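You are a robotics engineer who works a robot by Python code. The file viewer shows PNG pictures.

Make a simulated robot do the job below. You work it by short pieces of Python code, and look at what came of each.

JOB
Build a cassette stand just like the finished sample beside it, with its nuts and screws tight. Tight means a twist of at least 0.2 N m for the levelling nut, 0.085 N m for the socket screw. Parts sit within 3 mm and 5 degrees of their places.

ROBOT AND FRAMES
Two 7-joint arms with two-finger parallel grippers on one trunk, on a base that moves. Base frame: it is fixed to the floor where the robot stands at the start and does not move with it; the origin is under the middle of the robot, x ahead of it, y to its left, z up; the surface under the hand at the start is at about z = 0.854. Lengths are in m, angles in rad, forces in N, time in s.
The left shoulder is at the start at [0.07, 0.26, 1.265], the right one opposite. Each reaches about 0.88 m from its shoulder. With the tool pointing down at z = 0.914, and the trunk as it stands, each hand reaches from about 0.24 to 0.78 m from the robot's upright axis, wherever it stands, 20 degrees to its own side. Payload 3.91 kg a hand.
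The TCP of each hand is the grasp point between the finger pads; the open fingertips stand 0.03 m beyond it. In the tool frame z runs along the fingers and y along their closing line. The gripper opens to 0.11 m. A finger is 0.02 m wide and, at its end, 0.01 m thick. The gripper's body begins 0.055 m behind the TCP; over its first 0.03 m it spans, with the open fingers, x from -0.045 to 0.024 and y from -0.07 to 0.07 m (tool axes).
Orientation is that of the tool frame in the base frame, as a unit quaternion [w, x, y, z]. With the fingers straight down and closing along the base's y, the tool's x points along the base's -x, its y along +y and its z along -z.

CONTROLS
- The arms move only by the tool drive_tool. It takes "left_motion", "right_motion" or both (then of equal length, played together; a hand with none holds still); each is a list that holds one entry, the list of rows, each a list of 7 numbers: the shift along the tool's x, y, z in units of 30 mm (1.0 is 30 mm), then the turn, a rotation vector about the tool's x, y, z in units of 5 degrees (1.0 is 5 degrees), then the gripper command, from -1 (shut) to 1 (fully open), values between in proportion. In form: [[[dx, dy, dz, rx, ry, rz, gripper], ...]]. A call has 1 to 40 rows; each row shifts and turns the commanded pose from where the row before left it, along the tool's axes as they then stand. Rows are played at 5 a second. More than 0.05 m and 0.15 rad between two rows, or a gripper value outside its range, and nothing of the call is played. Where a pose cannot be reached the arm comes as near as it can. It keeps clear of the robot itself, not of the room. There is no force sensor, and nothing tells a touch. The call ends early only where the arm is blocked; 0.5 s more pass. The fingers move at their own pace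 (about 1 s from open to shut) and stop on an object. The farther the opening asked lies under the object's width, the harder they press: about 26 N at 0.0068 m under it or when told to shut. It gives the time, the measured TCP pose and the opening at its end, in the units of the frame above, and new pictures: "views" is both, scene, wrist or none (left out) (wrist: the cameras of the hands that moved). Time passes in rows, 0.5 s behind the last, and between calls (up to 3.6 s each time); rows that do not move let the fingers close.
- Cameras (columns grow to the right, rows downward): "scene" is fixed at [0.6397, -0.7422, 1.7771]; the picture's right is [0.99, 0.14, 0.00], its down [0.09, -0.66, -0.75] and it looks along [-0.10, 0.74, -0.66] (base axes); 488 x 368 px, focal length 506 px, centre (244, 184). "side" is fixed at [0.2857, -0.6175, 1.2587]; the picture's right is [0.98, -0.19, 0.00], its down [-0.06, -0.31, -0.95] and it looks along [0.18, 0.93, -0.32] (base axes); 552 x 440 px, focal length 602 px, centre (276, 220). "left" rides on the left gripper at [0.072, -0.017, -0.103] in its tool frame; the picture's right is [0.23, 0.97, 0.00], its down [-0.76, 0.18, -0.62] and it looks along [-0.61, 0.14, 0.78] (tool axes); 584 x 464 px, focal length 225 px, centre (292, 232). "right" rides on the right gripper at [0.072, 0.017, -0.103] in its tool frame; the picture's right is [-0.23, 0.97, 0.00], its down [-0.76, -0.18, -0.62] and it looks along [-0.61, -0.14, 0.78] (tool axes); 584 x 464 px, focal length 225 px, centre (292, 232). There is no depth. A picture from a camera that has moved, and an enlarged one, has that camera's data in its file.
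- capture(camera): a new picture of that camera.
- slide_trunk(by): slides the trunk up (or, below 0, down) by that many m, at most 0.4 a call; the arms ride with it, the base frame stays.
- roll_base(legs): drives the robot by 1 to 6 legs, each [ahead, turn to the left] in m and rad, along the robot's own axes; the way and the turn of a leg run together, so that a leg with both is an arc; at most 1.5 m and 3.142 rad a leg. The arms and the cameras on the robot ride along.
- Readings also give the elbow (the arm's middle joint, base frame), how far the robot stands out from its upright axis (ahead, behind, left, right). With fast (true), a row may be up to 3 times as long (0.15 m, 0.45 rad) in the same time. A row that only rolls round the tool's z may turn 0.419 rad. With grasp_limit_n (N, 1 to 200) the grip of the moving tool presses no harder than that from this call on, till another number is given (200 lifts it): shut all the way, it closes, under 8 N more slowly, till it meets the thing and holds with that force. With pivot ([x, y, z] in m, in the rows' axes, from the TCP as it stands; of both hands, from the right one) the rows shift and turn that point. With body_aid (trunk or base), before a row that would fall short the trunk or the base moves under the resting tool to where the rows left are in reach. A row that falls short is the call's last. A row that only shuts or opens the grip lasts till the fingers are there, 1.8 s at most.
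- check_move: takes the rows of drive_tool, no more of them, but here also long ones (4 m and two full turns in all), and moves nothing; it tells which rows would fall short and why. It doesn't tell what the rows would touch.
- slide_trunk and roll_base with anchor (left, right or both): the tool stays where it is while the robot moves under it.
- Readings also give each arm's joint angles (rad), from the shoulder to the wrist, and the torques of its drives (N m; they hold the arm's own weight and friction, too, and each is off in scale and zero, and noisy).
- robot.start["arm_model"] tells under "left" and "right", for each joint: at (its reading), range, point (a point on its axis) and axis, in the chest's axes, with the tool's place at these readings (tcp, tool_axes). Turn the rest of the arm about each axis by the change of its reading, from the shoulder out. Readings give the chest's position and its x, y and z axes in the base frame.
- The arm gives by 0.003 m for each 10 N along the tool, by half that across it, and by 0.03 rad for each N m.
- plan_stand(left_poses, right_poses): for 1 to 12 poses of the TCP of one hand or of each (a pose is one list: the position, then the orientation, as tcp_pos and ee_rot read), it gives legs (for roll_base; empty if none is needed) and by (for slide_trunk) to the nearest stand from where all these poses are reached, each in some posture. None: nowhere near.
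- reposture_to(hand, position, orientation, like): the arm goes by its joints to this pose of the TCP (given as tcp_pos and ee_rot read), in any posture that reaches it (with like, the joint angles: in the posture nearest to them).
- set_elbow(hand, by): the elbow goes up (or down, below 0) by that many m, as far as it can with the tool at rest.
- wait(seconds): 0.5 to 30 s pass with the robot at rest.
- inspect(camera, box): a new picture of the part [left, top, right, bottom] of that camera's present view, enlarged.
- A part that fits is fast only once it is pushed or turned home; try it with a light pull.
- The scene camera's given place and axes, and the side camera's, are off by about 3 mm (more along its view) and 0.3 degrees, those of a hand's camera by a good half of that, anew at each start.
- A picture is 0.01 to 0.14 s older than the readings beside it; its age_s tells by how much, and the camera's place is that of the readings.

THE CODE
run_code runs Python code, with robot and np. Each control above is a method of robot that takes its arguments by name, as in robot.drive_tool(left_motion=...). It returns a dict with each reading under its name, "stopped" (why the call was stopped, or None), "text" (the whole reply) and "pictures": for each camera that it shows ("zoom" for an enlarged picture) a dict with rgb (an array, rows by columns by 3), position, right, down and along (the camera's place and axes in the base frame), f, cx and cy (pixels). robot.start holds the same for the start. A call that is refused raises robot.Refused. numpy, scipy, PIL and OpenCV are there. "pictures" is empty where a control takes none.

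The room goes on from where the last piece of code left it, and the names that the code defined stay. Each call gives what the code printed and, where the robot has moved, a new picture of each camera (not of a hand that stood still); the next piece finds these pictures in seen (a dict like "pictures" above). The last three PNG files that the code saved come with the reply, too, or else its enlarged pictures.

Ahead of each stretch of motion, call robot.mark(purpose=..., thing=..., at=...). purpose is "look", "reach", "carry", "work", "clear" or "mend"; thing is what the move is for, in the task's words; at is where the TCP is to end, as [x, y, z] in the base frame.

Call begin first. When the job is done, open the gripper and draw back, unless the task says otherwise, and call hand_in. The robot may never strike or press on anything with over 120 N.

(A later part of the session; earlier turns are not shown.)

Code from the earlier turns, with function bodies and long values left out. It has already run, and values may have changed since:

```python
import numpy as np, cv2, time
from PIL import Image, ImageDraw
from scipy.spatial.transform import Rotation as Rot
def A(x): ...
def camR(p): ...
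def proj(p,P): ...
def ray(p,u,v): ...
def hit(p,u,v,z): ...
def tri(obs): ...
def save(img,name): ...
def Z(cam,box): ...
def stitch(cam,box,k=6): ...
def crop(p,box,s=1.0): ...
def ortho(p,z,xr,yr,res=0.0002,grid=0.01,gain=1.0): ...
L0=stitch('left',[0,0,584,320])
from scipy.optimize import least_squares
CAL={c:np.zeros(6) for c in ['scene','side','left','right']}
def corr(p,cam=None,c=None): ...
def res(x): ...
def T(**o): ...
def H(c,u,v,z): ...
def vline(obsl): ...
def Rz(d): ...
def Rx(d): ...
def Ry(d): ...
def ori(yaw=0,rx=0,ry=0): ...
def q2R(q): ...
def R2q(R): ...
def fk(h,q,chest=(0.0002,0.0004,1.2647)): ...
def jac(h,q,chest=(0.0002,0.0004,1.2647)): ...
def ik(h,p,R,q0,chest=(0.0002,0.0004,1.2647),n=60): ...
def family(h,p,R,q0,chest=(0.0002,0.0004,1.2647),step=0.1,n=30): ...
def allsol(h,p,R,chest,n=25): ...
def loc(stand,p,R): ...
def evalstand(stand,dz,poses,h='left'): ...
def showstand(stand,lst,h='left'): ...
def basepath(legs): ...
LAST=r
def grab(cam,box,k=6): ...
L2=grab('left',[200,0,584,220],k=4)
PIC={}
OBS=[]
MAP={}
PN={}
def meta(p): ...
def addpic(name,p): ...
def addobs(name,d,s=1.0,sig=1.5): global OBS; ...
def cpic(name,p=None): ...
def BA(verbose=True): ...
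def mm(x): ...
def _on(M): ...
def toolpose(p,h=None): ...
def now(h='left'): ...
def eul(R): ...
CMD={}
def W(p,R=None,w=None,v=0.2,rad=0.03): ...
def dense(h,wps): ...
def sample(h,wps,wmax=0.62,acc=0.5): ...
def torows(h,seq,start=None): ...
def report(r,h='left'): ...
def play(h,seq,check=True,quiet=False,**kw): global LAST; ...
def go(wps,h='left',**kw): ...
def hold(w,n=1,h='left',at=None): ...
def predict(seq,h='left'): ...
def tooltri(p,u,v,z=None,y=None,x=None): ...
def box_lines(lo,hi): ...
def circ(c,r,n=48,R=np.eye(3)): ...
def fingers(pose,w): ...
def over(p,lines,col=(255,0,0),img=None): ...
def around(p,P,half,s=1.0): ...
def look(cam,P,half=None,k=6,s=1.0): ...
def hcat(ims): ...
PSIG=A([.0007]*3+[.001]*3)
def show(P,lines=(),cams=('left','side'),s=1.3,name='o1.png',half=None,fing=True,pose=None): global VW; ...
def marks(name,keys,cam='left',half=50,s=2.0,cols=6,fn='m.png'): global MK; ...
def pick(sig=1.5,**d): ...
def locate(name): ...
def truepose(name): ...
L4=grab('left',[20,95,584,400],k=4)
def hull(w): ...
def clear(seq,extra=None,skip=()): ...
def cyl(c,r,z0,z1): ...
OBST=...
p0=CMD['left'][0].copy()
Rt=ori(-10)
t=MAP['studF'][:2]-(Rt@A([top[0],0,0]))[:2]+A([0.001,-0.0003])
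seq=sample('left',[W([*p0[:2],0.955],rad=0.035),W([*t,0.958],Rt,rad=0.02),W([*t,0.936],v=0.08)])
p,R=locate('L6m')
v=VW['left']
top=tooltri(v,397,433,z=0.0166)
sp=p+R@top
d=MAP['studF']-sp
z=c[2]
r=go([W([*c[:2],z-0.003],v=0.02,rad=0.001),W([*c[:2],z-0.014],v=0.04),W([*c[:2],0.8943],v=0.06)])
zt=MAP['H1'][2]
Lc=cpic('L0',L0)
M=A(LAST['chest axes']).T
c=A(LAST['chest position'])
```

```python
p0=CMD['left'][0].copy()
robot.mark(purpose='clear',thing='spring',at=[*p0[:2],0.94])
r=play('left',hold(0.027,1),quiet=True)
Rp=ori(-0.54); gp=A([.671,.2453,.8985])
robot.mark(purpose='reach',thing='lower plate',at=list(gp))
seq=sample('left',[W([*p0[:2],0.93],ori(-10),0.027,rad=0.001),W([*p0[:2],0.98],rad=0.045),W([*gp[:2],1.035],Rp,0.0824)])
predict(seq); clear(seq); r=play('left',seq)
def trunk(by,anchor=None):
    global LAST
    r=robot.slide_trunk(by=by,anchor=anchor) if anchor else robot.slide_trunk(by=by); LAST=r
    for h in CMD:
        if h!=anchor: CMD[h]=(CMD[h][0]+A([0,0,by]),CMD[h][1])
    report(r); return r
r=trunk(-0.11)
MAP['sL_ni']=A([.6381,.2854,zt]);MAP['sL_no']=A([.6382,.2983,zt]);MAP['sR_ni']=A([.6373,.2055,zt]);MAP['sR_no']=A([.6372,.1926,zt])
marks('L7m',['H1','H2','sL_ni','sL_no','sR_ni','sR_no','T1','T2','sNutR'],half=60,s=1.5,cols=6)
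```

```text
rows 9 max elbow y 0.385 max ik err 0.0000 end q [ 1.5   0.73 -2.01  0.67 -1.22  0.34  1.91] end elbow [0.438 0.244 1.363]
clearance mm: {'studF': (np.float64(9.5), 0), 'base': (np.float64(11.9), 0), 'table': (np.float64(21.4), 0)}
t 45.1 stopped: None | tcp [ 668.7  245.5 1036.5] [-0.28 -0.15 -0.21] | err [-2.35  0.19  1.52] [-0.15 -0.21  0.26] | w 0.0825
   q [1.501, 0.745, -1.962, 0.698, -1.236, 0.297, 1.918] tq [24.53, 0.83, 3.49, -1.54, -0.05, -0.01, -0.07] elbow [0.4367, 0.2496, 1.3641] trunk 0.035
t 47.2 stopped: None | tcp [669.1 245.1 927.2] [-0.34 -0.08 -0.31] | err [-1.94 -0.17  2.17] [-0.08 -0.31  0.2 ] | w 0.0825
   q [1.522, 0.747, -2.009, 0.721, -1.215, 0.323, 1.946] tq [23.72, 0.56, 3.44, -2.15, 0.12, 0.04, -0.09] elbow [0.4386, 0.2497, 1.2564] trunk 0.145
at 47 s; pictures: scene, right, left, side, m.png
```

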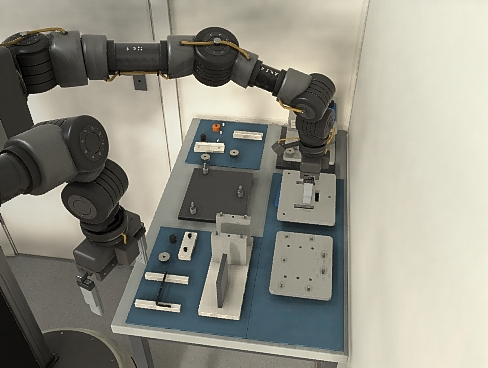

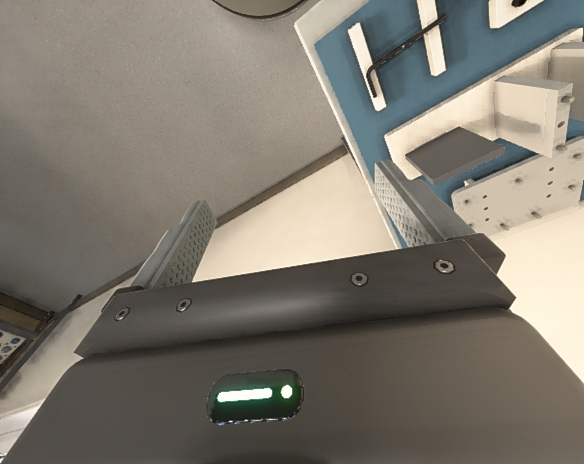

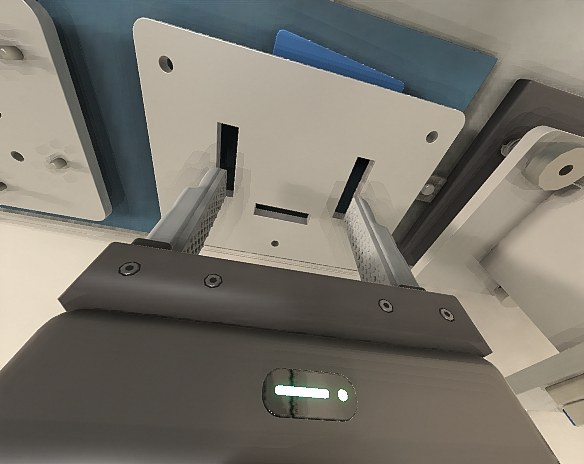

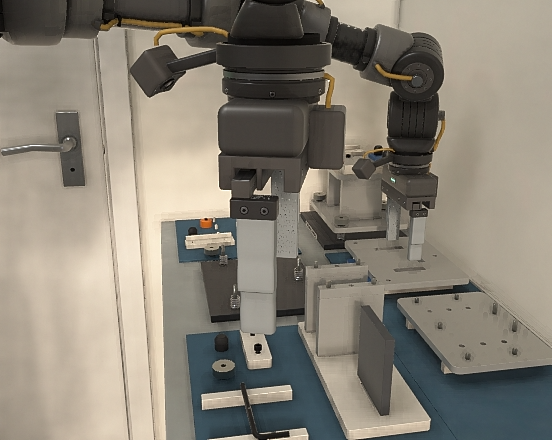

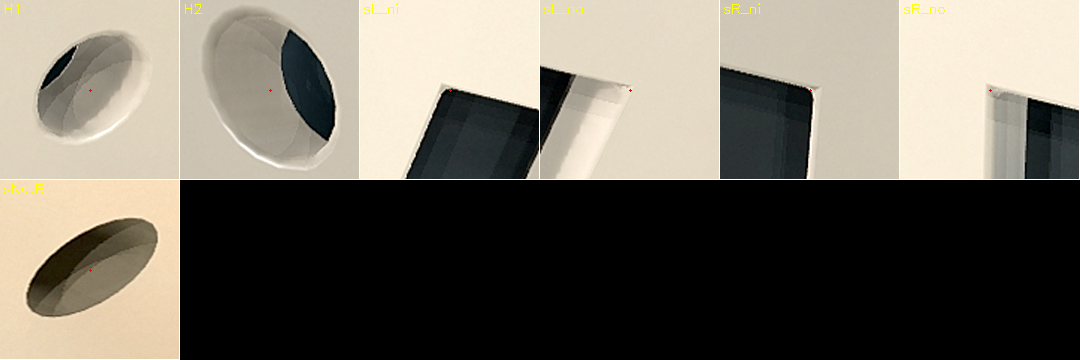

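```python
pick(H1=(94,86),H2=(269,87),sNutR=(92,267))
p,R=locate('L7m'); print(mm(p),eul(R))
e=p-CMD['left'][0]; tgt=gp-e; tgt[2]=0.8972; print(mm(tgt))
r=go([W([*tgt[:2],0.915],ori(-0.7),v=0.05,rad=0.002),W(tgt,v=0.04)])
pose=now('left'); ims=[]
for sg in(-1,1):
    ims.append(look('left',pose[0]+A([0,sg*0.046,-0.018]))['rgb'])
ims.append(look('side',pose[0]+A([0,-0.046,-0.018]))['rgb'])
save(hcat(ims),'o1.png')
```

```text
L7m res [-0.9  0.5  0.3 -0.3  0.5 -0.1] corr [-0.1   0.11  0.12] [-0.011  0.006  0.016]
[669.2 245.1 927.2] [-0.35 -0.06 -0.32]
[672.8 245.5 897.2]
t 48.4 stopped: None | tcp [669.3 244.8 898. ] [-0.82 -0.12 -0.15] | err [-3.44 -0.67  0.76] [-0.12 -0.15 -0.12] | w 0.0825
   q [1.454, 0.703, -2.021, 0.632, -1.166, 0.36, 1.92] tq [23.99, 2.31, 3.26, -1.98, 0.11, -0.11, -0.03] elbow [0.4382, 0.2354, 1.2344] trunk 0.145
at 48 s; pictures: scene, left, side, o1.png
```

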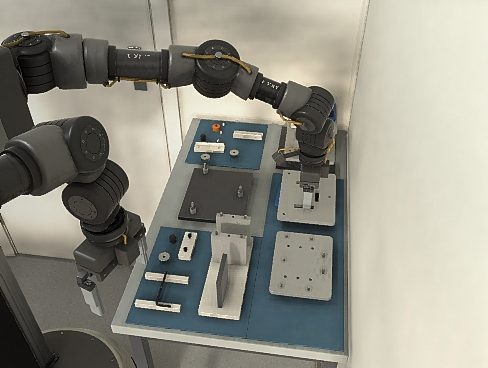

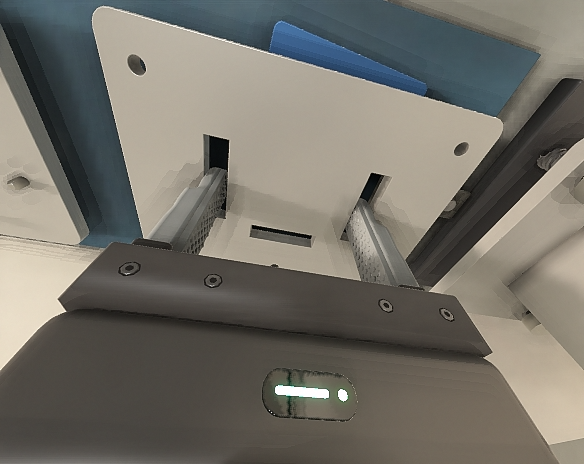

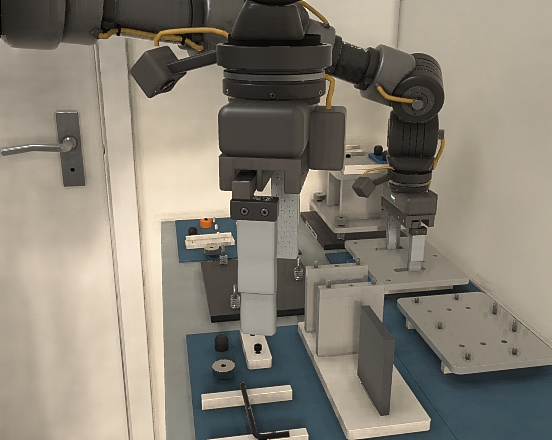

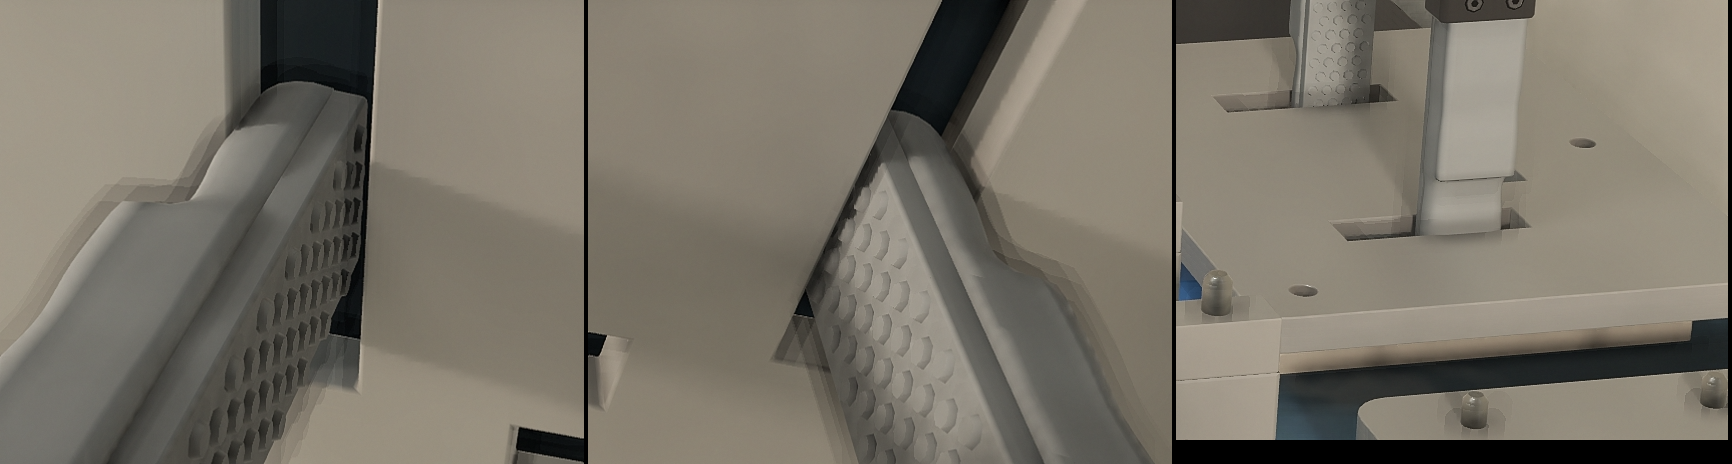

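```python
r=play('left',hold(0.0,1),grasp_limit_n=200)
assert 0.075<r['left_width']<0.081
marks('L8m',['H1','H2','sNutR','matFc','T1'],half=60,s=1.5,cols=6,fn='m0.png'); MK8=MK
robot.mark(purpose='carry',thing='lower plate',at=[.4365,.239,.906])
r=trunk(0.11)
pose=now('left')
for k in('H1','H2','H3'): MAP['c'+k]=MAP[k]+A([0,0,0.11])
marks('L9m',['cH1','cH2','cH3','sNutR','T1','T4','W1','studF'],half=60,s=1.5,cols=6)
save(hcat([look('side',MAP['cH2']+A([0.055,0,0]),half=(75,40),k=6)['rgb']]),'o1.png')
```

```text
t 49.5 stopped: None | tcp [669.5 245.3 897.8] [-0.8  -0.07 -0.15] | err [-3.25 -0.25  0.57] [-0.07 -0.15 -0.1 ] | w 0.0788
   q [1.452, 0.702, -2.025, 0.625, -1.164, 0.365, 1.916] tq [24.6, 1.53, 2.57, -2.73, 0.08, -0.2, -0.01] elbow [0.4382, 0.2354, 1.234] trunk 0.145
t 51.4 stopped: None | tcp [ 672.1  246.3 1006.2] [-0.89 -0.09  0.04] | err [-0.67  0.81 -0.98] [-0.09  0.04 -0.19] | w 0.0788
   q [1.457, 0.702, -2.035, 0.63, -1.159, 0.37, 1.923] tq [28.8, 2.0, 3.43, -3.11, -0.08, 0.07, -0.1] elbow [0.4365, 0.2354, 1.3461] trunk 0.035
at 51 s; pictures: scene, right, left, side, m0.png, m.png, o1.png
```

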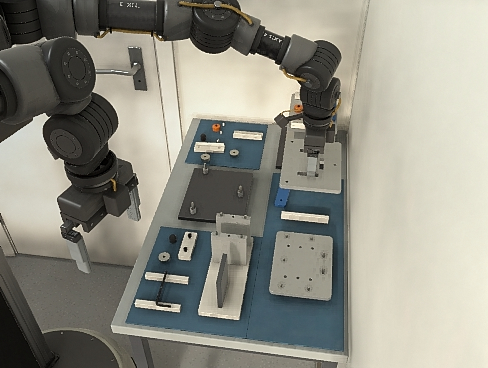

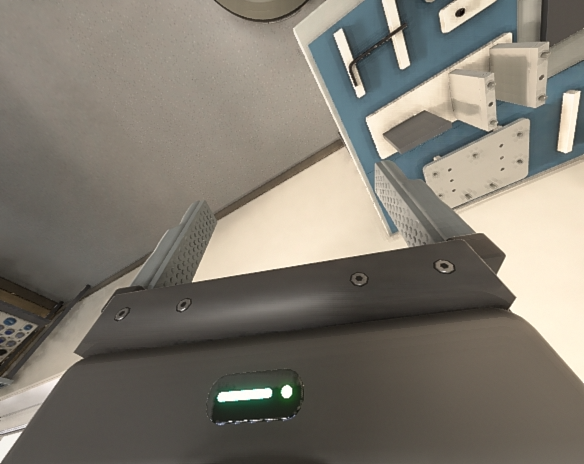

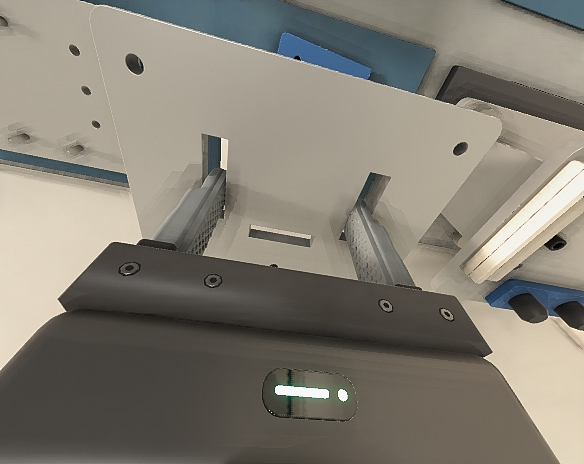

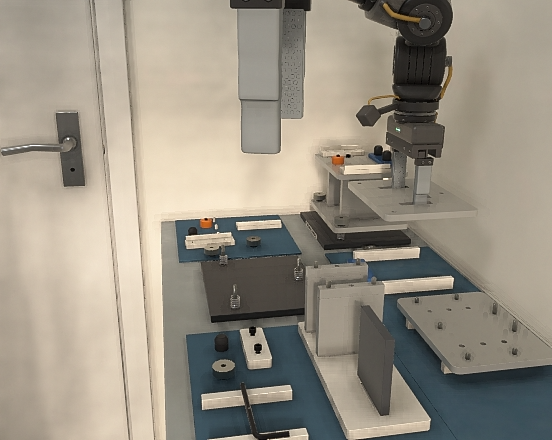

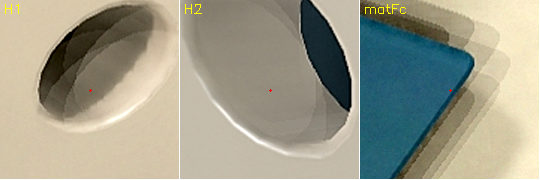

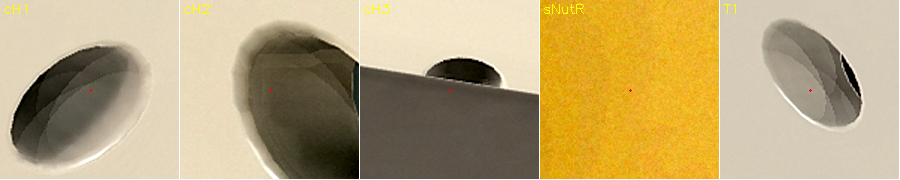

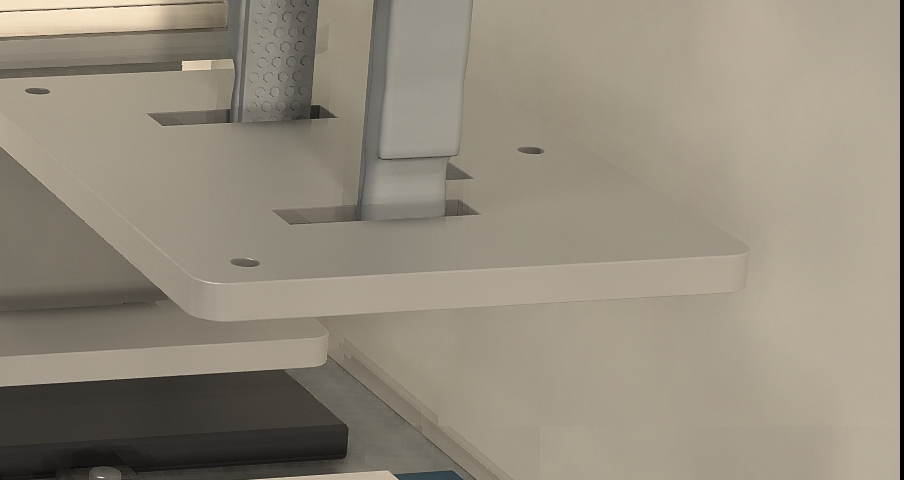

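```python
p0=CMD['left'][0].copy()
d=np.mean([MAP[s]-MAP[h] for s,h in(('studL','H1'),('studR','H2'),('studF','H3'))],0); print(mm(d))
t=A([.6708,.2455])+d[:2]+A([0.0003,-0.0005])
seq=sample('left',[W([t[0]+0.0,t[1],0.985],ori(-0.5),v=0.15,rad=0.05),W([*t,0.929],v=0.06)])
predict(seq); r=play('left',seq)
def fixedmarks(items,tag,half=40,s=2.0):
    """the same points in the side and scene cameras, one montage"""
    global MKS
    MKS={}; rows=[]; y=0
    for cam in('side','scene'):
        marks(cam+'_'+tag,items,cam=cam,half=half,s=s,cols=len(items),fn='_t.bmp')
        im=np.array(Image.open('_t.bmp')); 
        MKS[cam]=dict(name=MK['name'],tiles={k:(u0,v0,ss,ox,oy+y) for k,(u0,v0,ss,ox,oy) in MK['tiles'].items()}); rows.append(im); y+=im.shape[0]
    w=max(i.shape[1] for i in rows); save(np.vstack([np.pad(i,((0,0),(0,w-i.shape[1]),(0,0))) for i in rows]),'f.png')
def px(cam,k,x,y,MKc=None):
    m=MKc or MKS[cam]; u0,v0,s,ox,oy=m['tiles'][k]; return (cpic(m['name']),u0+(x-ox)/s,v0+(y-oy)/s)
def tri2(k,a,b):
    X,e=tri([px('side',k,*a),px('scene',k,*b)]); print(k,mm(X),e); return X
zp=0.929-0.0175
fixedmarks([(h,A([*MAP[s][:2],zp])) for s,h in(('studL','hL'),('studR','hR'),('studF','hF'))]+['studL','studR','studF'],'p1')
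```

```text
[-234.3   -6.    15.4]
rows 13 max elbow y 0.408 max ik err 0.0000 end q [ 1.23  1.21 -1.91  1.81 -0.95 -0.26  2.44] end elbow [0.335 0.401 1.331]
t 55.0 stopped: None | tcp [433.7 236.6 930.4] [-0.3  -0.19  0.29] | err [-3.18 -2.39  1.39] [-0.19  0.29  0.21] | w 0.0788
   q [1.21, 1.204, -1.874, 1.815, -0.97, -0.267, 2.452] tq [16.05, 6.44, 7.22, 1.93, -0.04, -0.06, -0.02] elbow [0.3333, 0.4001, 1.3315] trunk 0.035
at 55 s; pictures: scene, left, side, f.png
```

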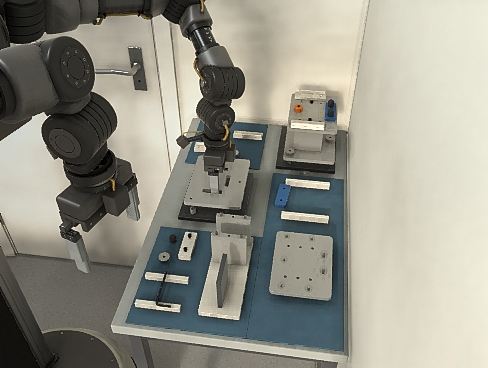

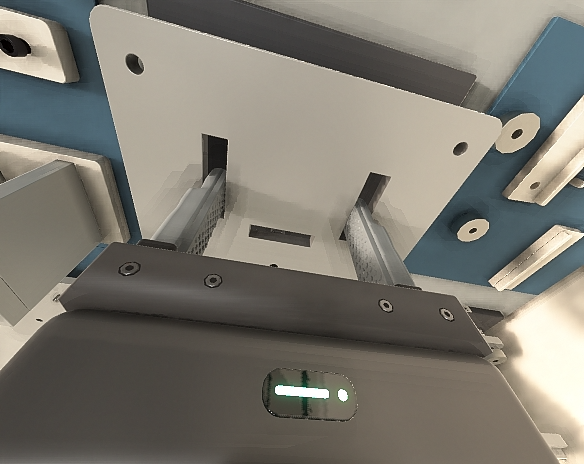

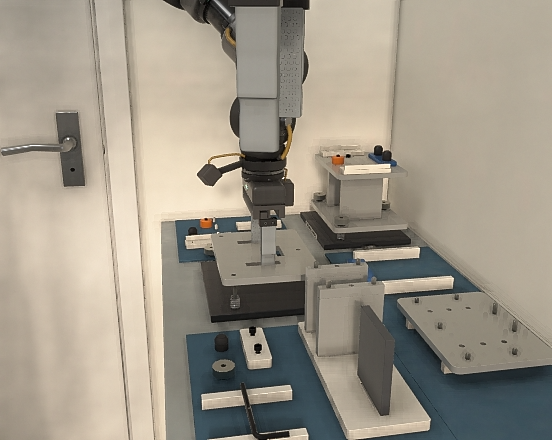

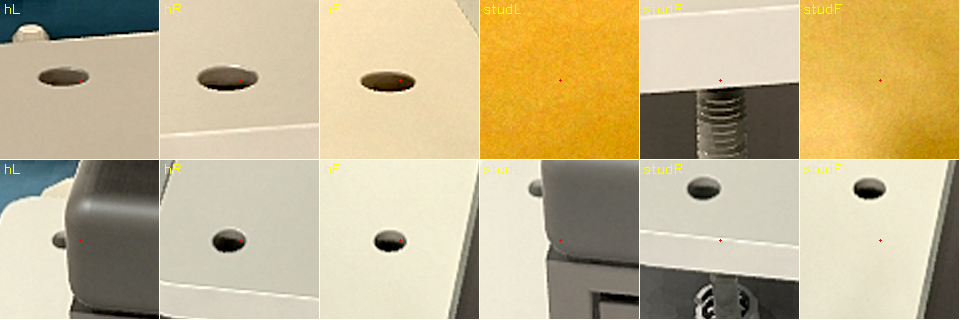

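```python
hL=tri2('hL',(64,76),(67,240)); hR=tri2('hR',(227.5,77.5),(229,240.5)); hF=tri2('hF',(388,81),(390,240.5))
OB={'hL':[px('side','hL',64,76)],'hR':[px('side','hR',227.5,77.5),px('scene','hR',229,240.5)],'hF':[px('side','hF',388,81),px('scene','hF',390,240.5)]}
marks('L10m',[('hL',hL),('hR',hR),'nutA','nutB','scr1','railN2'],half=85,s=1.3,cols=6)
```

```text
hL [378.8 317.2 913.1] [0.01, 0.01]
hR [378.7 157.2 912.9] [0.08, 0.08]
hF [491.  237.5 912. ] [0.1, 0.1]
at 55 s; pictures: m.png
```

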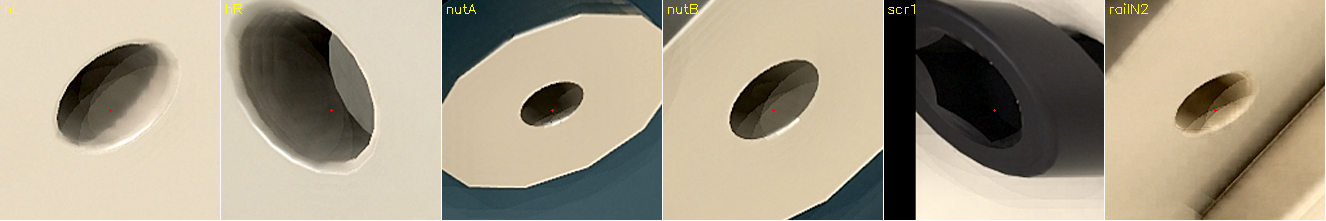

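```python
lib11=r'''
def fitbody(model,ob,init=None,prior=None,name=None):
    """model: key->point (as it lay); ob: key->[(pic,u,v)]; with name, that hand picture's pose is fitted along"""
    keys=list(model); c0=np.mean([model[k] for k in keys],0)
    def T(x,P): return (A(P)-c0)@Rot.from_rotvec(x[3:6]).as_matrix().T+c0+x[:3]
    O=[o for o in OBS if o[0]==name and o[1] in MAP] if name else []
    def res(x):
        r=[]
        if name: q=corr(PIC[name],c=CAL[PIC[name]['cam']]+x[6:])
        for k in ob:
            for p,u,v in ob[k]:
                r+=list((proj(q if p['cam']=='left' and name else p,T(x,model[k]))-A([u,v]))/(1.5 if p['cam']=='left' else 0.6))
        for o in O: r+=list((proj(q,MAP[o[1]])-A(o[2:4]))/o[4])
        if name: r+=list(x[6:]/PSIG)
        if prior is not None: r+=list((x[3:6]-prior[0])/prior[1])
        return A(r)
    x0=np.zeros(12 if name else 6)
    if init is not None: x0[:len(init)]=init
    s=least_squares(res,x0,x_scale=0.001,loss='soft_l1',f_scale=2)
    if name: PN[name]=s.x[6:]
    print('res',np.round(s.fun,1)); print('rot deg',np.round(np.degrees(s.x[3:6]),2))
    return (lambda P:T(s.x,P)),Rot.from_rotvec(s.x[3:6]).as_matrix()
def hp(k,x,y): return px('left',k,x,y,MK)
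'''
open('lib11.py','w').write(lib11); exec(lib11)
pick(nutA=(552,104),nutB=(774,99),railN2=(1214,105)); pick(scr1=(967,88),sig=3)
OB['hL'].append(hp('hL',117,96)); OB['hR'].append(hp('hR',302,80))
model=dict(hL=MAP['H1'],hR=MAP['H2'],hF=MAP['H3'])
Tf,Rf=fitbody(model,OB,init=[-.236,-.008,.032],name='L10m')
for h,s in(('hL','studL'),('hR','studR'),('hF','studF')): print(h,mm(Tf(model[h])),'to stud',mm(MAP[s]-Tf(model[h])))
p,R=truepose('L10m'); print(mm(p),eul(R),mm(CMD['left'][0]))
```

```text
res [-0.2 -1.  -1.5  0.1 -0.2 -0.5 -0.1  0.6  0.4  0.6 -1.7 -0.4 -1.2  0.9 -0.2  0.4  0.6  0.1  1.1 -1.1 -0.3 -0.7  0.5  1.1  1.4  0.1  1.5 -0.3]
rot deg [0.09 0.46 0.51]
hL [378.8 317.3 913.3] to stud [  2.5   2.4 -17.1]
hR [378.7 156.9 913. ] to stud [  1.8   2.3 -16.8]
hF [490.7 236.9 912.2] to stud [  2.3   1.7 -16.1]
[434.7 237.4 930.1] [-0.23 -0.13  0.31] [436.8 239.  929. ]
at 55 s; pictures: none, as the robot has not moved
```

```python
p0,R0_=CMD['left']
r=go([W(p0+A([0.0021,0.0021,-0.004]),Rot.from_rotvec([-0.05,-0.4,-0.25],degrees=True).as_matrix()@R0_,v=0.015)])
zp=0.9088
fixedmarks([(h,A([*MAP[s][:2],zp])) for s,h in(('studL','hL'),('studR','hR'),('studF','hF'))],'p2')
marks('L11m',[('hL',A([*MAP['studL'][:2],zp])),('hR',A([*MAP['studR'][:2],zp])),'nutA','nutB','railN2'],half=95,s=1.2,cols=6)
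```

```text
t 55.8 stopped: None | tcp [436.  238.9 925.5] [-0.75 -0.2  -0.13] | err [-2.9  -2.18  0.51] [-0.15  0.27  0.  ] | w 0.0788
   q [1.201, 1.204, -1.876, 1.801, -0.951, -0.269, 2.428] tq [15.51, 6.74, 7.1, 2.22, 0.01, -0.13, -0.02] elbow [0.3326, 0.3982, 1.3295] trunk 0.035
at 56 s; pictures: scene, left, side, f.png, m.png
```

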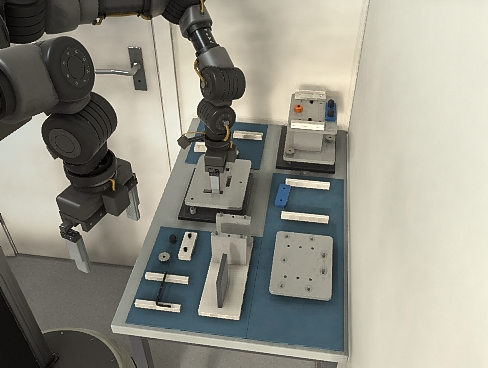

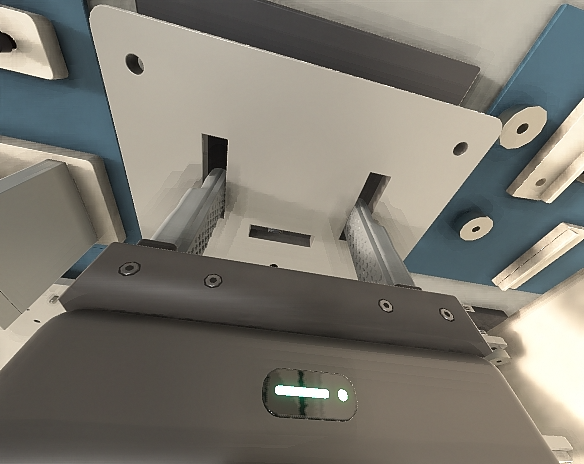

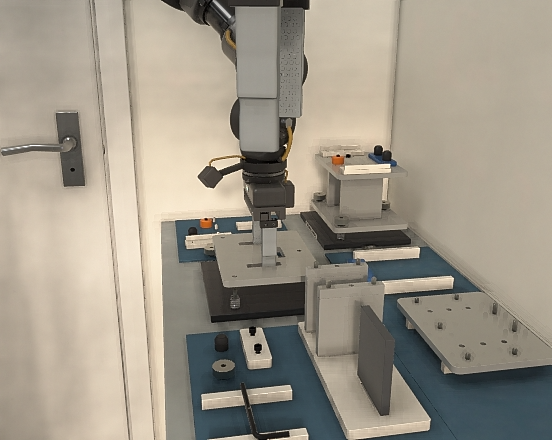

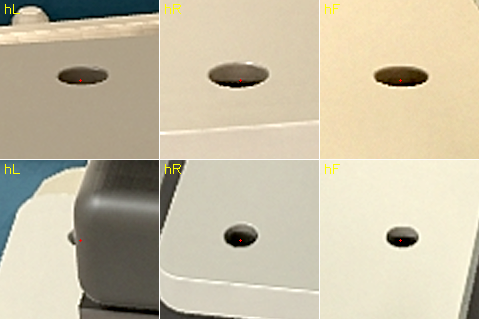

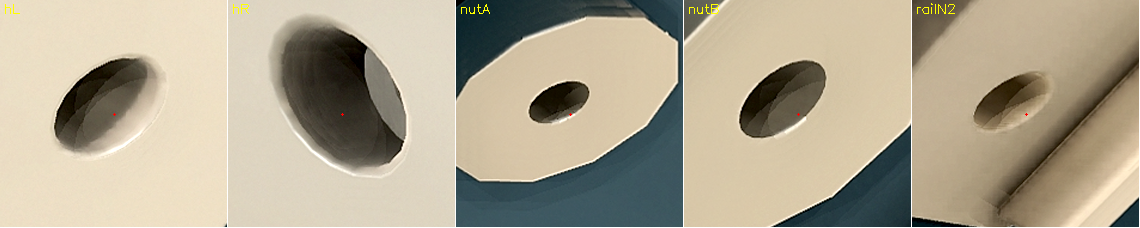

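```python
pick(nutA=(559,103),nutB=(782,99),railN2=(1012,100))
OB={'hL':[px('side','hL',83,75),hp('hL',110,106)],'hR':[px('side','hR',238.5,74.5),px('scene','hR',240.5,235.5),hp('hR',339,96)],'hF':[px('side','hF',401,76),px('scene','hF',402,236.5)]}
Tf,Rf=fitbody(model,OB,init=[-.234,-.006,.028],name='L11m')
E=A([MAP[s]-Tf(model[h]) for h,s in(('hL','studL'),('hR','studR'),('hF','studF'))]); print(mm(E))
assert np.abs(E[:,:2]).max()<0.0009
p0,R0_=CMD['left']; c=p0+A([*E.mean(0)[:2],0]); ztop=0.8962-E[:,2].mean(); drop=ztop-0.0100-0.8795; print('drop',drop)
r=go([W(c-A([0,0,0.007]),v=0.015,rad=0.001),W(c-A([0,0,drop]),v=0.03)])
fixedmarks([(h,A([*MAP[s][:2],0.8895])) for s,h in(('studL','hL'),('studR','hR'),('studF','hF'))],'p3',half=70,s=1.5)
save(look('side',A([.42,.15,.885]),half=(60,30),s=1.5)['rgb'],'o1.png')
```

```text
res [-0.2 -0.5 -0.9  0.4  0.3 -0.2  0.6 -0.   0.2 -0.1 -1.5 -0.1 -0.8  0.1 -0.  -0.4  0.7 -0.1  0.5  0.5  1.5  1.9  0.1 -0.1  1.2  0.6]
rot deg [0.06 0.05 0.09]
[[ -0.5  -1.1 -13. ]
 [ -0.   -1.2 -12.8]
 [ -0.1  -0.9 -12.8]]
Traceback (most recent call last):
  File "code50", line 6, in <module>
    assert np.abs(E[:,:2]).max()<0.0009
           ^^^^^^^^^^^^^^^^^^^^^^^^^^^^
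AssertionError
at 56 s; pictures: none, as the robot has not moved
```

```python
p0,R0_=CMD['left']; c=p0+A([-0.0001,-0.0009,0]); ztop=0.8962-E[:,2].mean(); drop=ztop-0.0100-0.8795; print('drop',drop)
r=go([W(c-A([0,0,0.0015]),v=0.01,rad=0.0005),W(c-A([0,0,0.007]),v=0.015,rad=0.001),W(c-A([0,0,drop]),v=0.03)])
fixedmarks([(h,A([*MAP[s][:2],0.8895])) for s,h in(('studL','hL'),('studR','hR'),('studF','hF'))],'p3',half=70,s=1.5)
save(look('side',A([.42,.15,.885]),half=(60,30),s=1.5)['rgb'],'o1.png')
```

```text
drop 0.019600049575812184
t 57.4 stopped: None | tcp [437.  238.8 907.7] [-0.71 -0.01 -0.15] | err [-1.87 -1.38  2.29] [0.04 0.25 0.04] | w 0.0788
   q [1.166, 1.176, -1.895, 1.754, -0.897, -0.271, 2.407] tq [15.5, 6.52, 6.97, 1.38, 0.04, -0.19, -0.14] elbow [0.3358, 0.3916, 1.3188] trunk 0.035
at 57 s; pictures: scene, left, side, f.png, o1.png
```

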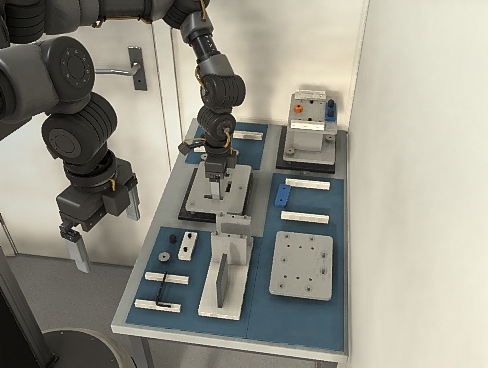

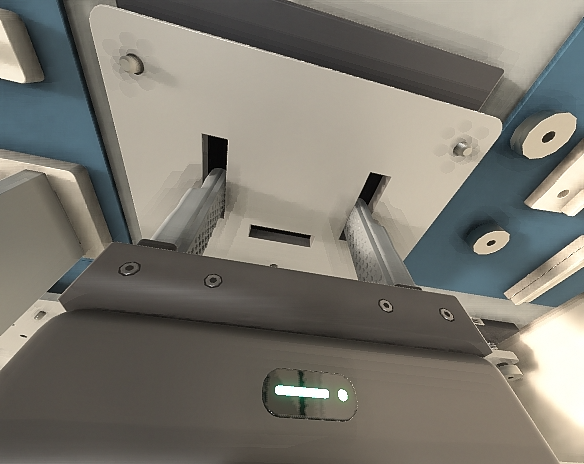

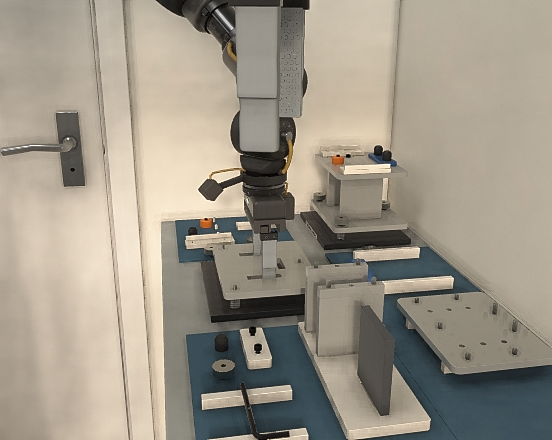

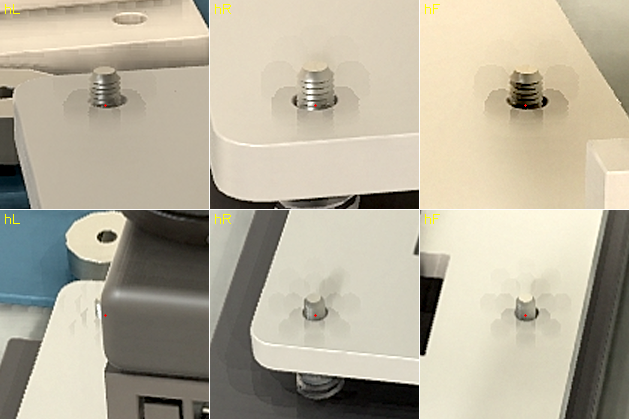

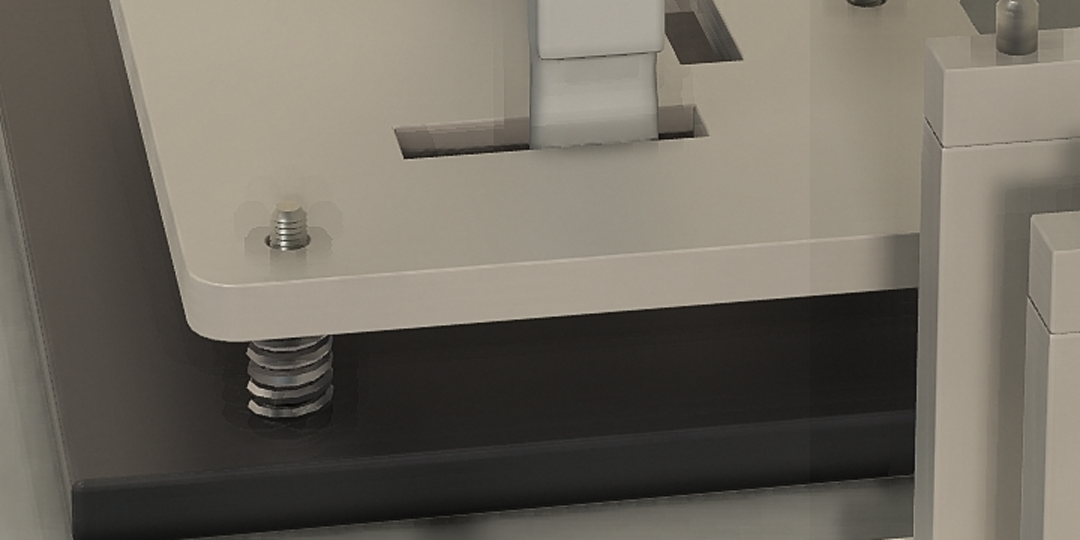

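```python
p0,R0_=CMD['left']
r=go([W(p0-A([0,0,0.0017]),v=0.015)])
robot.mark(purpose='clear',thing='lower plate',at=list(p0+A([0,0,0.03])))
r=play('left',hold(0.0826,1))
def topview(P,half=0.018,res=0.0001,cam='left',name=None,hp_=None):
    p=look(cam,P,half=hp_); q=cpic(name,p) if name else corr(p)
    return ortho(q,P[2],(P[0]-half,P[0]+half),(P[1]-half,P[1]+half),res=res,grid=0)
save(hcat([topview(MAP['nutA']),topview(MAP['nutB'])]+[ortho(cpic('L4m',crop(dict(L4),(0,0,700,400))) if False else corr(L4),MAP['nutR'][2],(MAP['nutR'][0]-.018,MAP['nutR'][0]+.018),(MAP['nutR'][1]-.018,MAP['nutR'][1]+.018),res=0.0001,grid=0)]),'o1.png')
fixedmarks([(h,A([*MAP[s][:2],0.8895])) for s,h in(('studL','hL'),('studR','hR'),('studF','hF'))],'p3',half=70,s=1.5)
print({k:mm(MAP[k]).tolist() for k in('nutA','nutB','nutR','sNutR','sNutL','sRailL1','sW1')})
```

```text
t 57.9 stopped: None | tcp [435.7 239.1 905.7] [-0.72 -0.02 -0.14] | err [-3.2  -1.12  1.97] [0.03 0.26 0.03] | w 0.0788
   q [1.162, 1.173, -1.895, 1.752, -0.895, -0.272, 2.407] tq [14.16, 5.76, 6.41, 1.68, 0.33, 0.08, -0.13] elbow [0.3388, 0.3957, 1.3189] trunk 0.035
t 58.8 stopped: None | tcp [435.9 237.7 906. ] [-0.77  0.04 -0.68] | err [-2.9  -2.47  2.28] [ 0.09 -0.28 -0.02] | w 0.0828
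   q [1.159, 1.176, -1.895, 1.758, -0.887, -0.283, 2.405] tq [13.16, 6.84, 5.27, 1.74, 0.11, -0.13, -0.02] elbow [0.3387, 0.3947, 1.3206] trunk 0.035
{'nutA': [448.5, 415.2, 868.0], 'nutB': [367.8, 384.7, 868.0], 'nutR': [345.1, -1.1, 868.0], 'sNutR': [611.5, 397.8, 904.5], 'sNutL': [612.9, 558.4, 904.5], 'sRailL1': [625.7, 551.9, 996.9], 'sW1': [632.6, 523.6, 989.1]}
at 59 s; pictures: scene, left, side, o1.png, f.png
```

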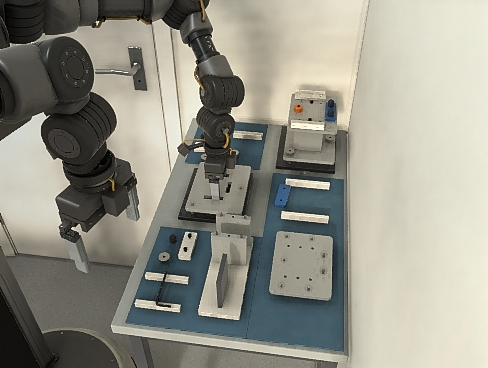

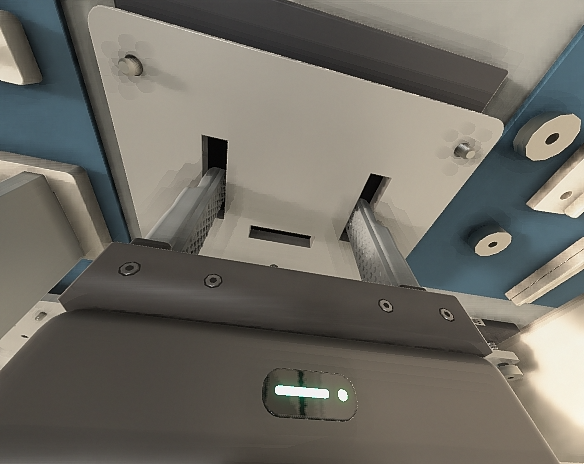

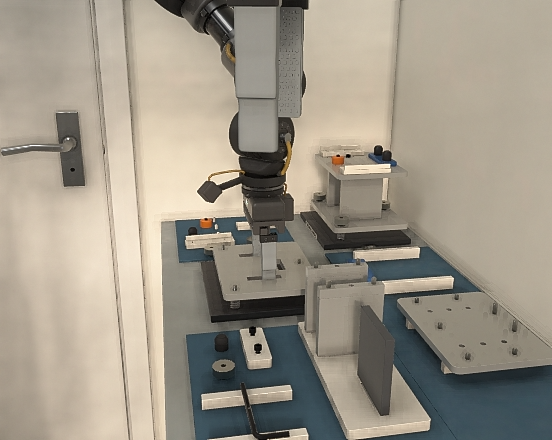

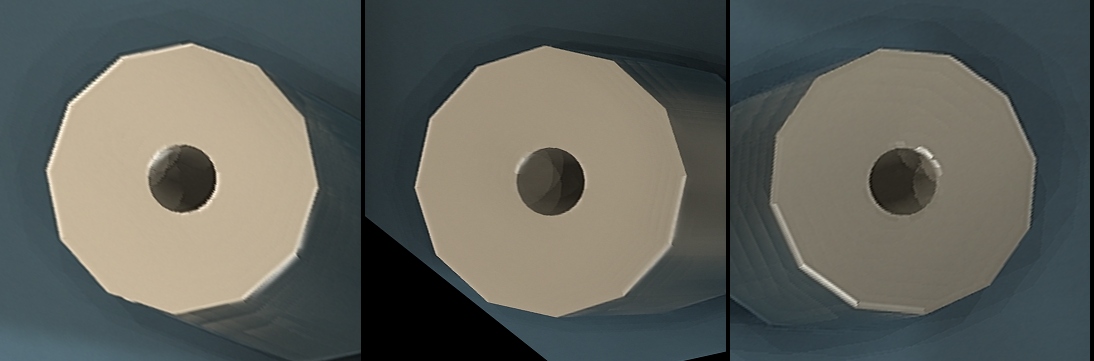

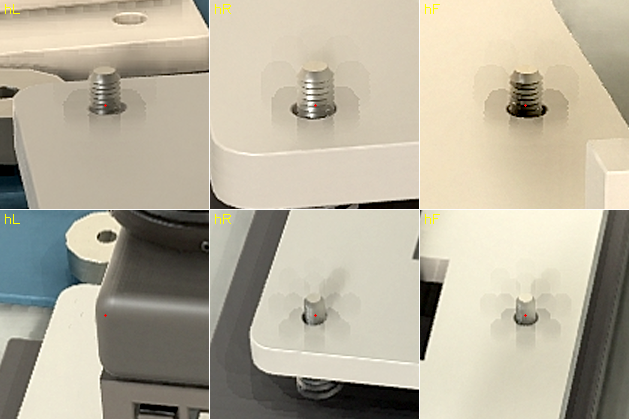

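```python
for k in('lowP','nutB'): OBST.pop(k)
OBST['plate']=([.363,.143,.86],[.51,.335,.8886])
p0,R0_=CMD['left']
t=MAP['nutB'][:2]+A([0.0022,0.0003])
robot.mark(purpose='reach',thing='levelling nut',at=[*t,0.8855])
seq=sample('left',[W([*p0[:2],0.924],R0_,0.0826,v=0.06,rad=0.001),W([*p0[:2],0.955],rad=0.022),W([*t,0.95],ori(17.1),0.037,rad=0.02),W([*t,0.8852],v=0.08)])
predict(seq); clear(seq[2:]); r=play('left',seq)
show(MAP['nutB'],[circ(MAP['nutB'],0.0135)],cams=('left','side'),s=1.0)
```

```text
rows 12 max elbow y 0.473 max ik err 0.0000 end q [ 1.04  1.44 -2.02  1.66 -0.6  -0.14  2.38] end elbow [0.259 0.456 1.346]
clearance mm: {'table': (np.float64(3.0), 9), 'railN': (np.float64(7.5), 8), 'plate': (np.float64(14.9), 9), 'base': (np.float64(16.5), 9), 'studL': (np.float64(25.9), 3)}
t 61.6 stopped: None | tcp [367.3 385.  887.4] [16.99  0.32  0.06] | err [-2.74  0.02  2.24] [ 0.32  0.06 -0.11] | w 0.0372
   q [0.979, 1.447, -1.943, 1.688, -0.621, -0.168, 2.377] tq [7.04, 10.89, 3.82, 1.0, 0.1, -0.14, -0.04] elbow [0.2559, 0.457, 1.3442] trunk 0.035
panel x offsets [0, 588]
at 62 s; pictures: scene, left, side, o1.png
```

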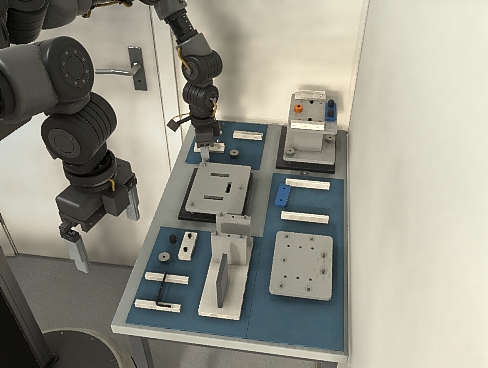

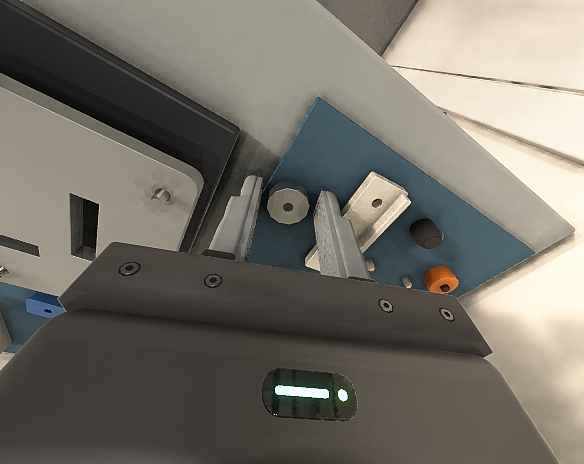

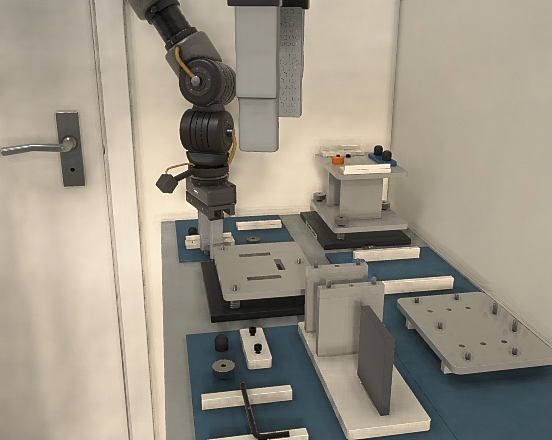

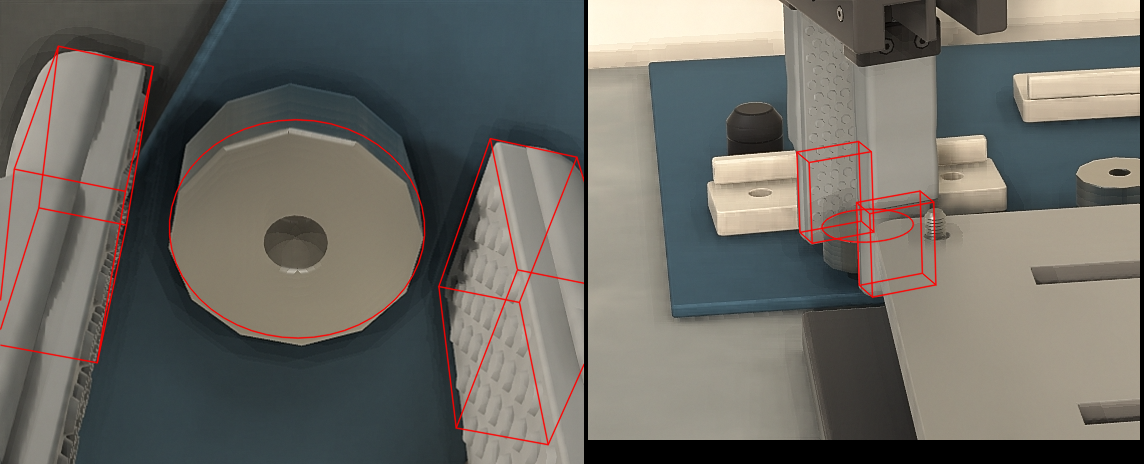

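```python
lib12=r'''
from scipy.ndimage import map_coordinates, gaussian_filter
def edgefit(pics,curve,x0,sig,search=(14,8,4),smooth=1.2,verbose=True):
    """curve(x)->list of (N,3) polylines; fits them to picture edges"""
    G=[gaussian_filter(np.sqrt(p['rgb'].astype(float)+8),(smooth,smooth,0)) for p in pics]
    x=A(x0).copy()
    for s in search:
        D=[]
        for p,g in zip(pics,G):
            C=curve(x); uv=[proj(p,c) for c in C]
            mid=np.vstack([(u[1:]+u[:-1])/2 for u in uv]); t=np.vstack([u[1:]-u[:-1] for u in uv]); t/=np.linalg.norm(t,axis=1)[:,None]; n=np.stack([-t[:,1],t[:,0]],1)
            ss=np.arange(-s,s+.01,0.25); Q=mid[:,None]+n[:,None]*ss[None,:,None]-0.5
            prof=np.stack([map_coordinates(g[...,c],[Q[...,1],Q[...,0]],order=1,mode='nearest') for c in range(3)],-1)
            gr=np.linalg.norm(np.gradient(prof,axis=1),axis=2)*np.exp(-0.5*(ss/(1.2*s))**2)
            k=gr.argmax(1); w=gr.max(1); w=np.minimum(1,w/np.percentile(w,50))*((k>0)&(k<len(ss)-1))
            D.append((mid+n*ss[k][:,None],n,w))
        def res(y):
            r=[]
            for p,(e,n,w) in zip(pics,D):
                mid=np.vstack([(u[1:]+u[:-1])/2 for u in [proj(p,c) for c in curve(y)]])
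                r.append(((mid-e)*n).sum(1)*w)
            return np.concatenate(r+[3*(y-A(x0))/A(sig)])
        so=least_squares(res,x,x_scale=A(sig),loss='cauchy',f_scale=1.0); x=so.x
    if verbose: print('edge fit: median px',np.round(np.median(np.abs(so.fun[:-len(x)])),2))
    return x
def poly(c,r,n,a0,m=6):
    t=np.radians(a0)+np.arange(n+1)*2*np.pi/n; V=A(c)+np.stack([r*np.cos(t),r*np.sin(t),0*t],1)
    return [V[i]+np.linspace(.12,.88,m)[:,None]*(V[i+1]-V[i]) for i in range(n)]
def intool(raw):
    """the hand picture with its camera given in the tool frame"""
    pt,R=toolpose(raw); q=corr(raw); q['position']=R.T@(q['position']-pt)
    for k in('right','down','along'): q[k]=R.T@q[k]
    return q
def nutfit(z0,zs=0.0004,a0=15,xy=(0,0),raw=None):
    if raw is None:
        raw=Z('left',[241,163,338,240]); raw['cam']='left'
    q=intool(raw)
    cv=lambda x:poly(x[:3],x[4],12,x[3])+[circ(x[:3],x[5],36)]
    x=edgefit([q],cv,[*xy,z0,a0,0.0134,0.0034],[.002,.002,zs,8,.0003,.0003])
    print('nut in tool',np.round(x[:3]*1000,2),'angle',round(x[3],1),'r',np.round(x[4:]*1000,2))
    return x,over(q,cv(x))
'''
open('lib12.py','w').write(lib12); exec(lib12)
print(mm(tooltri(VW['left'],296,244,z=0.0194)))
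x,im=nutfit(0.0194,xy=(-0.0015,0)); save(im,'o1.png')
```

```text
[-1.5 -0.5 19.4]
edge fit: median px 0.17
nut in tool [-1.39 -0.53 19.4 ] angle 14.5 r [13.6   3.39]
at 62 s; pictures: o1.png
```

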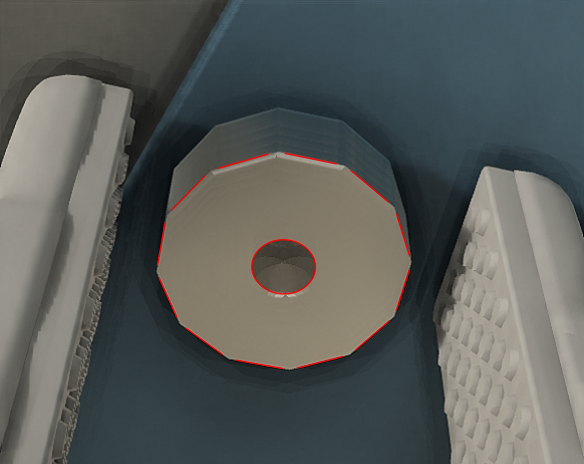

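```python
p0,R0_=CMD['left']; p1=p0+R0_@A([-0.001,-0.0004,0.0008])
r=play('left',[(p1,R0_,0.037)]+hold(0.0,1,at=(p1,R0_)),grasp_limit_n=18)
assert 0.022<r['left_width']<0.029
x,im=nutfit(0.0180,zs=0.001,xy=(0,0))
t=MAP['studL'][:2]+A([0.0025,0.0005])
robot.mark(purpose='carry',thing='levelling nut',at=[*t,0.928])
seq=sample('left',[W([*p1[:2],0.945],rad=0.02),W([*t,0.945],ori(42),rad=0.009),W([*t,0.9335],v=0.05)])
predict(seq); clear(seq[1:])
```

```text
t 62.8 stopped: None | tcp [369.2 383.4 885.7] [17.04  0.02  0.02] | err [-1.87 -1.47  1.3 ] [ 0.02  0.02 -0.06] | w 0.0261
   q [0.977, 1.443, -1.941, 1.677, -0.618, -0.159, 2.375] tq [7.92, 10.42, 4.14, 0.78, -0.02, -0.04, -0.02] elbow [0.2562, 0.4563, 1.347] trunk 0.033
edge fit: median px 0.2
nut in tool [ 0.64 -0.02 18.  ] angle 14.4 r [13.54  3.39]
rows 7 max elbow y 0.472 max ik err 0.0000 end q [ 1.09  1.44 -1.84  1.87 -0.86 -0.26  2.98] end elbow [0.265 0.453 1.353]
clearance mm: {'studL': (np.float64(7.0), 5), 'plate': (np.float64(14.9), 5), 'railN': (np.float64(29.1), 0)}
at 63 s; pictures: scene, left, side, 488_zoom.png
```

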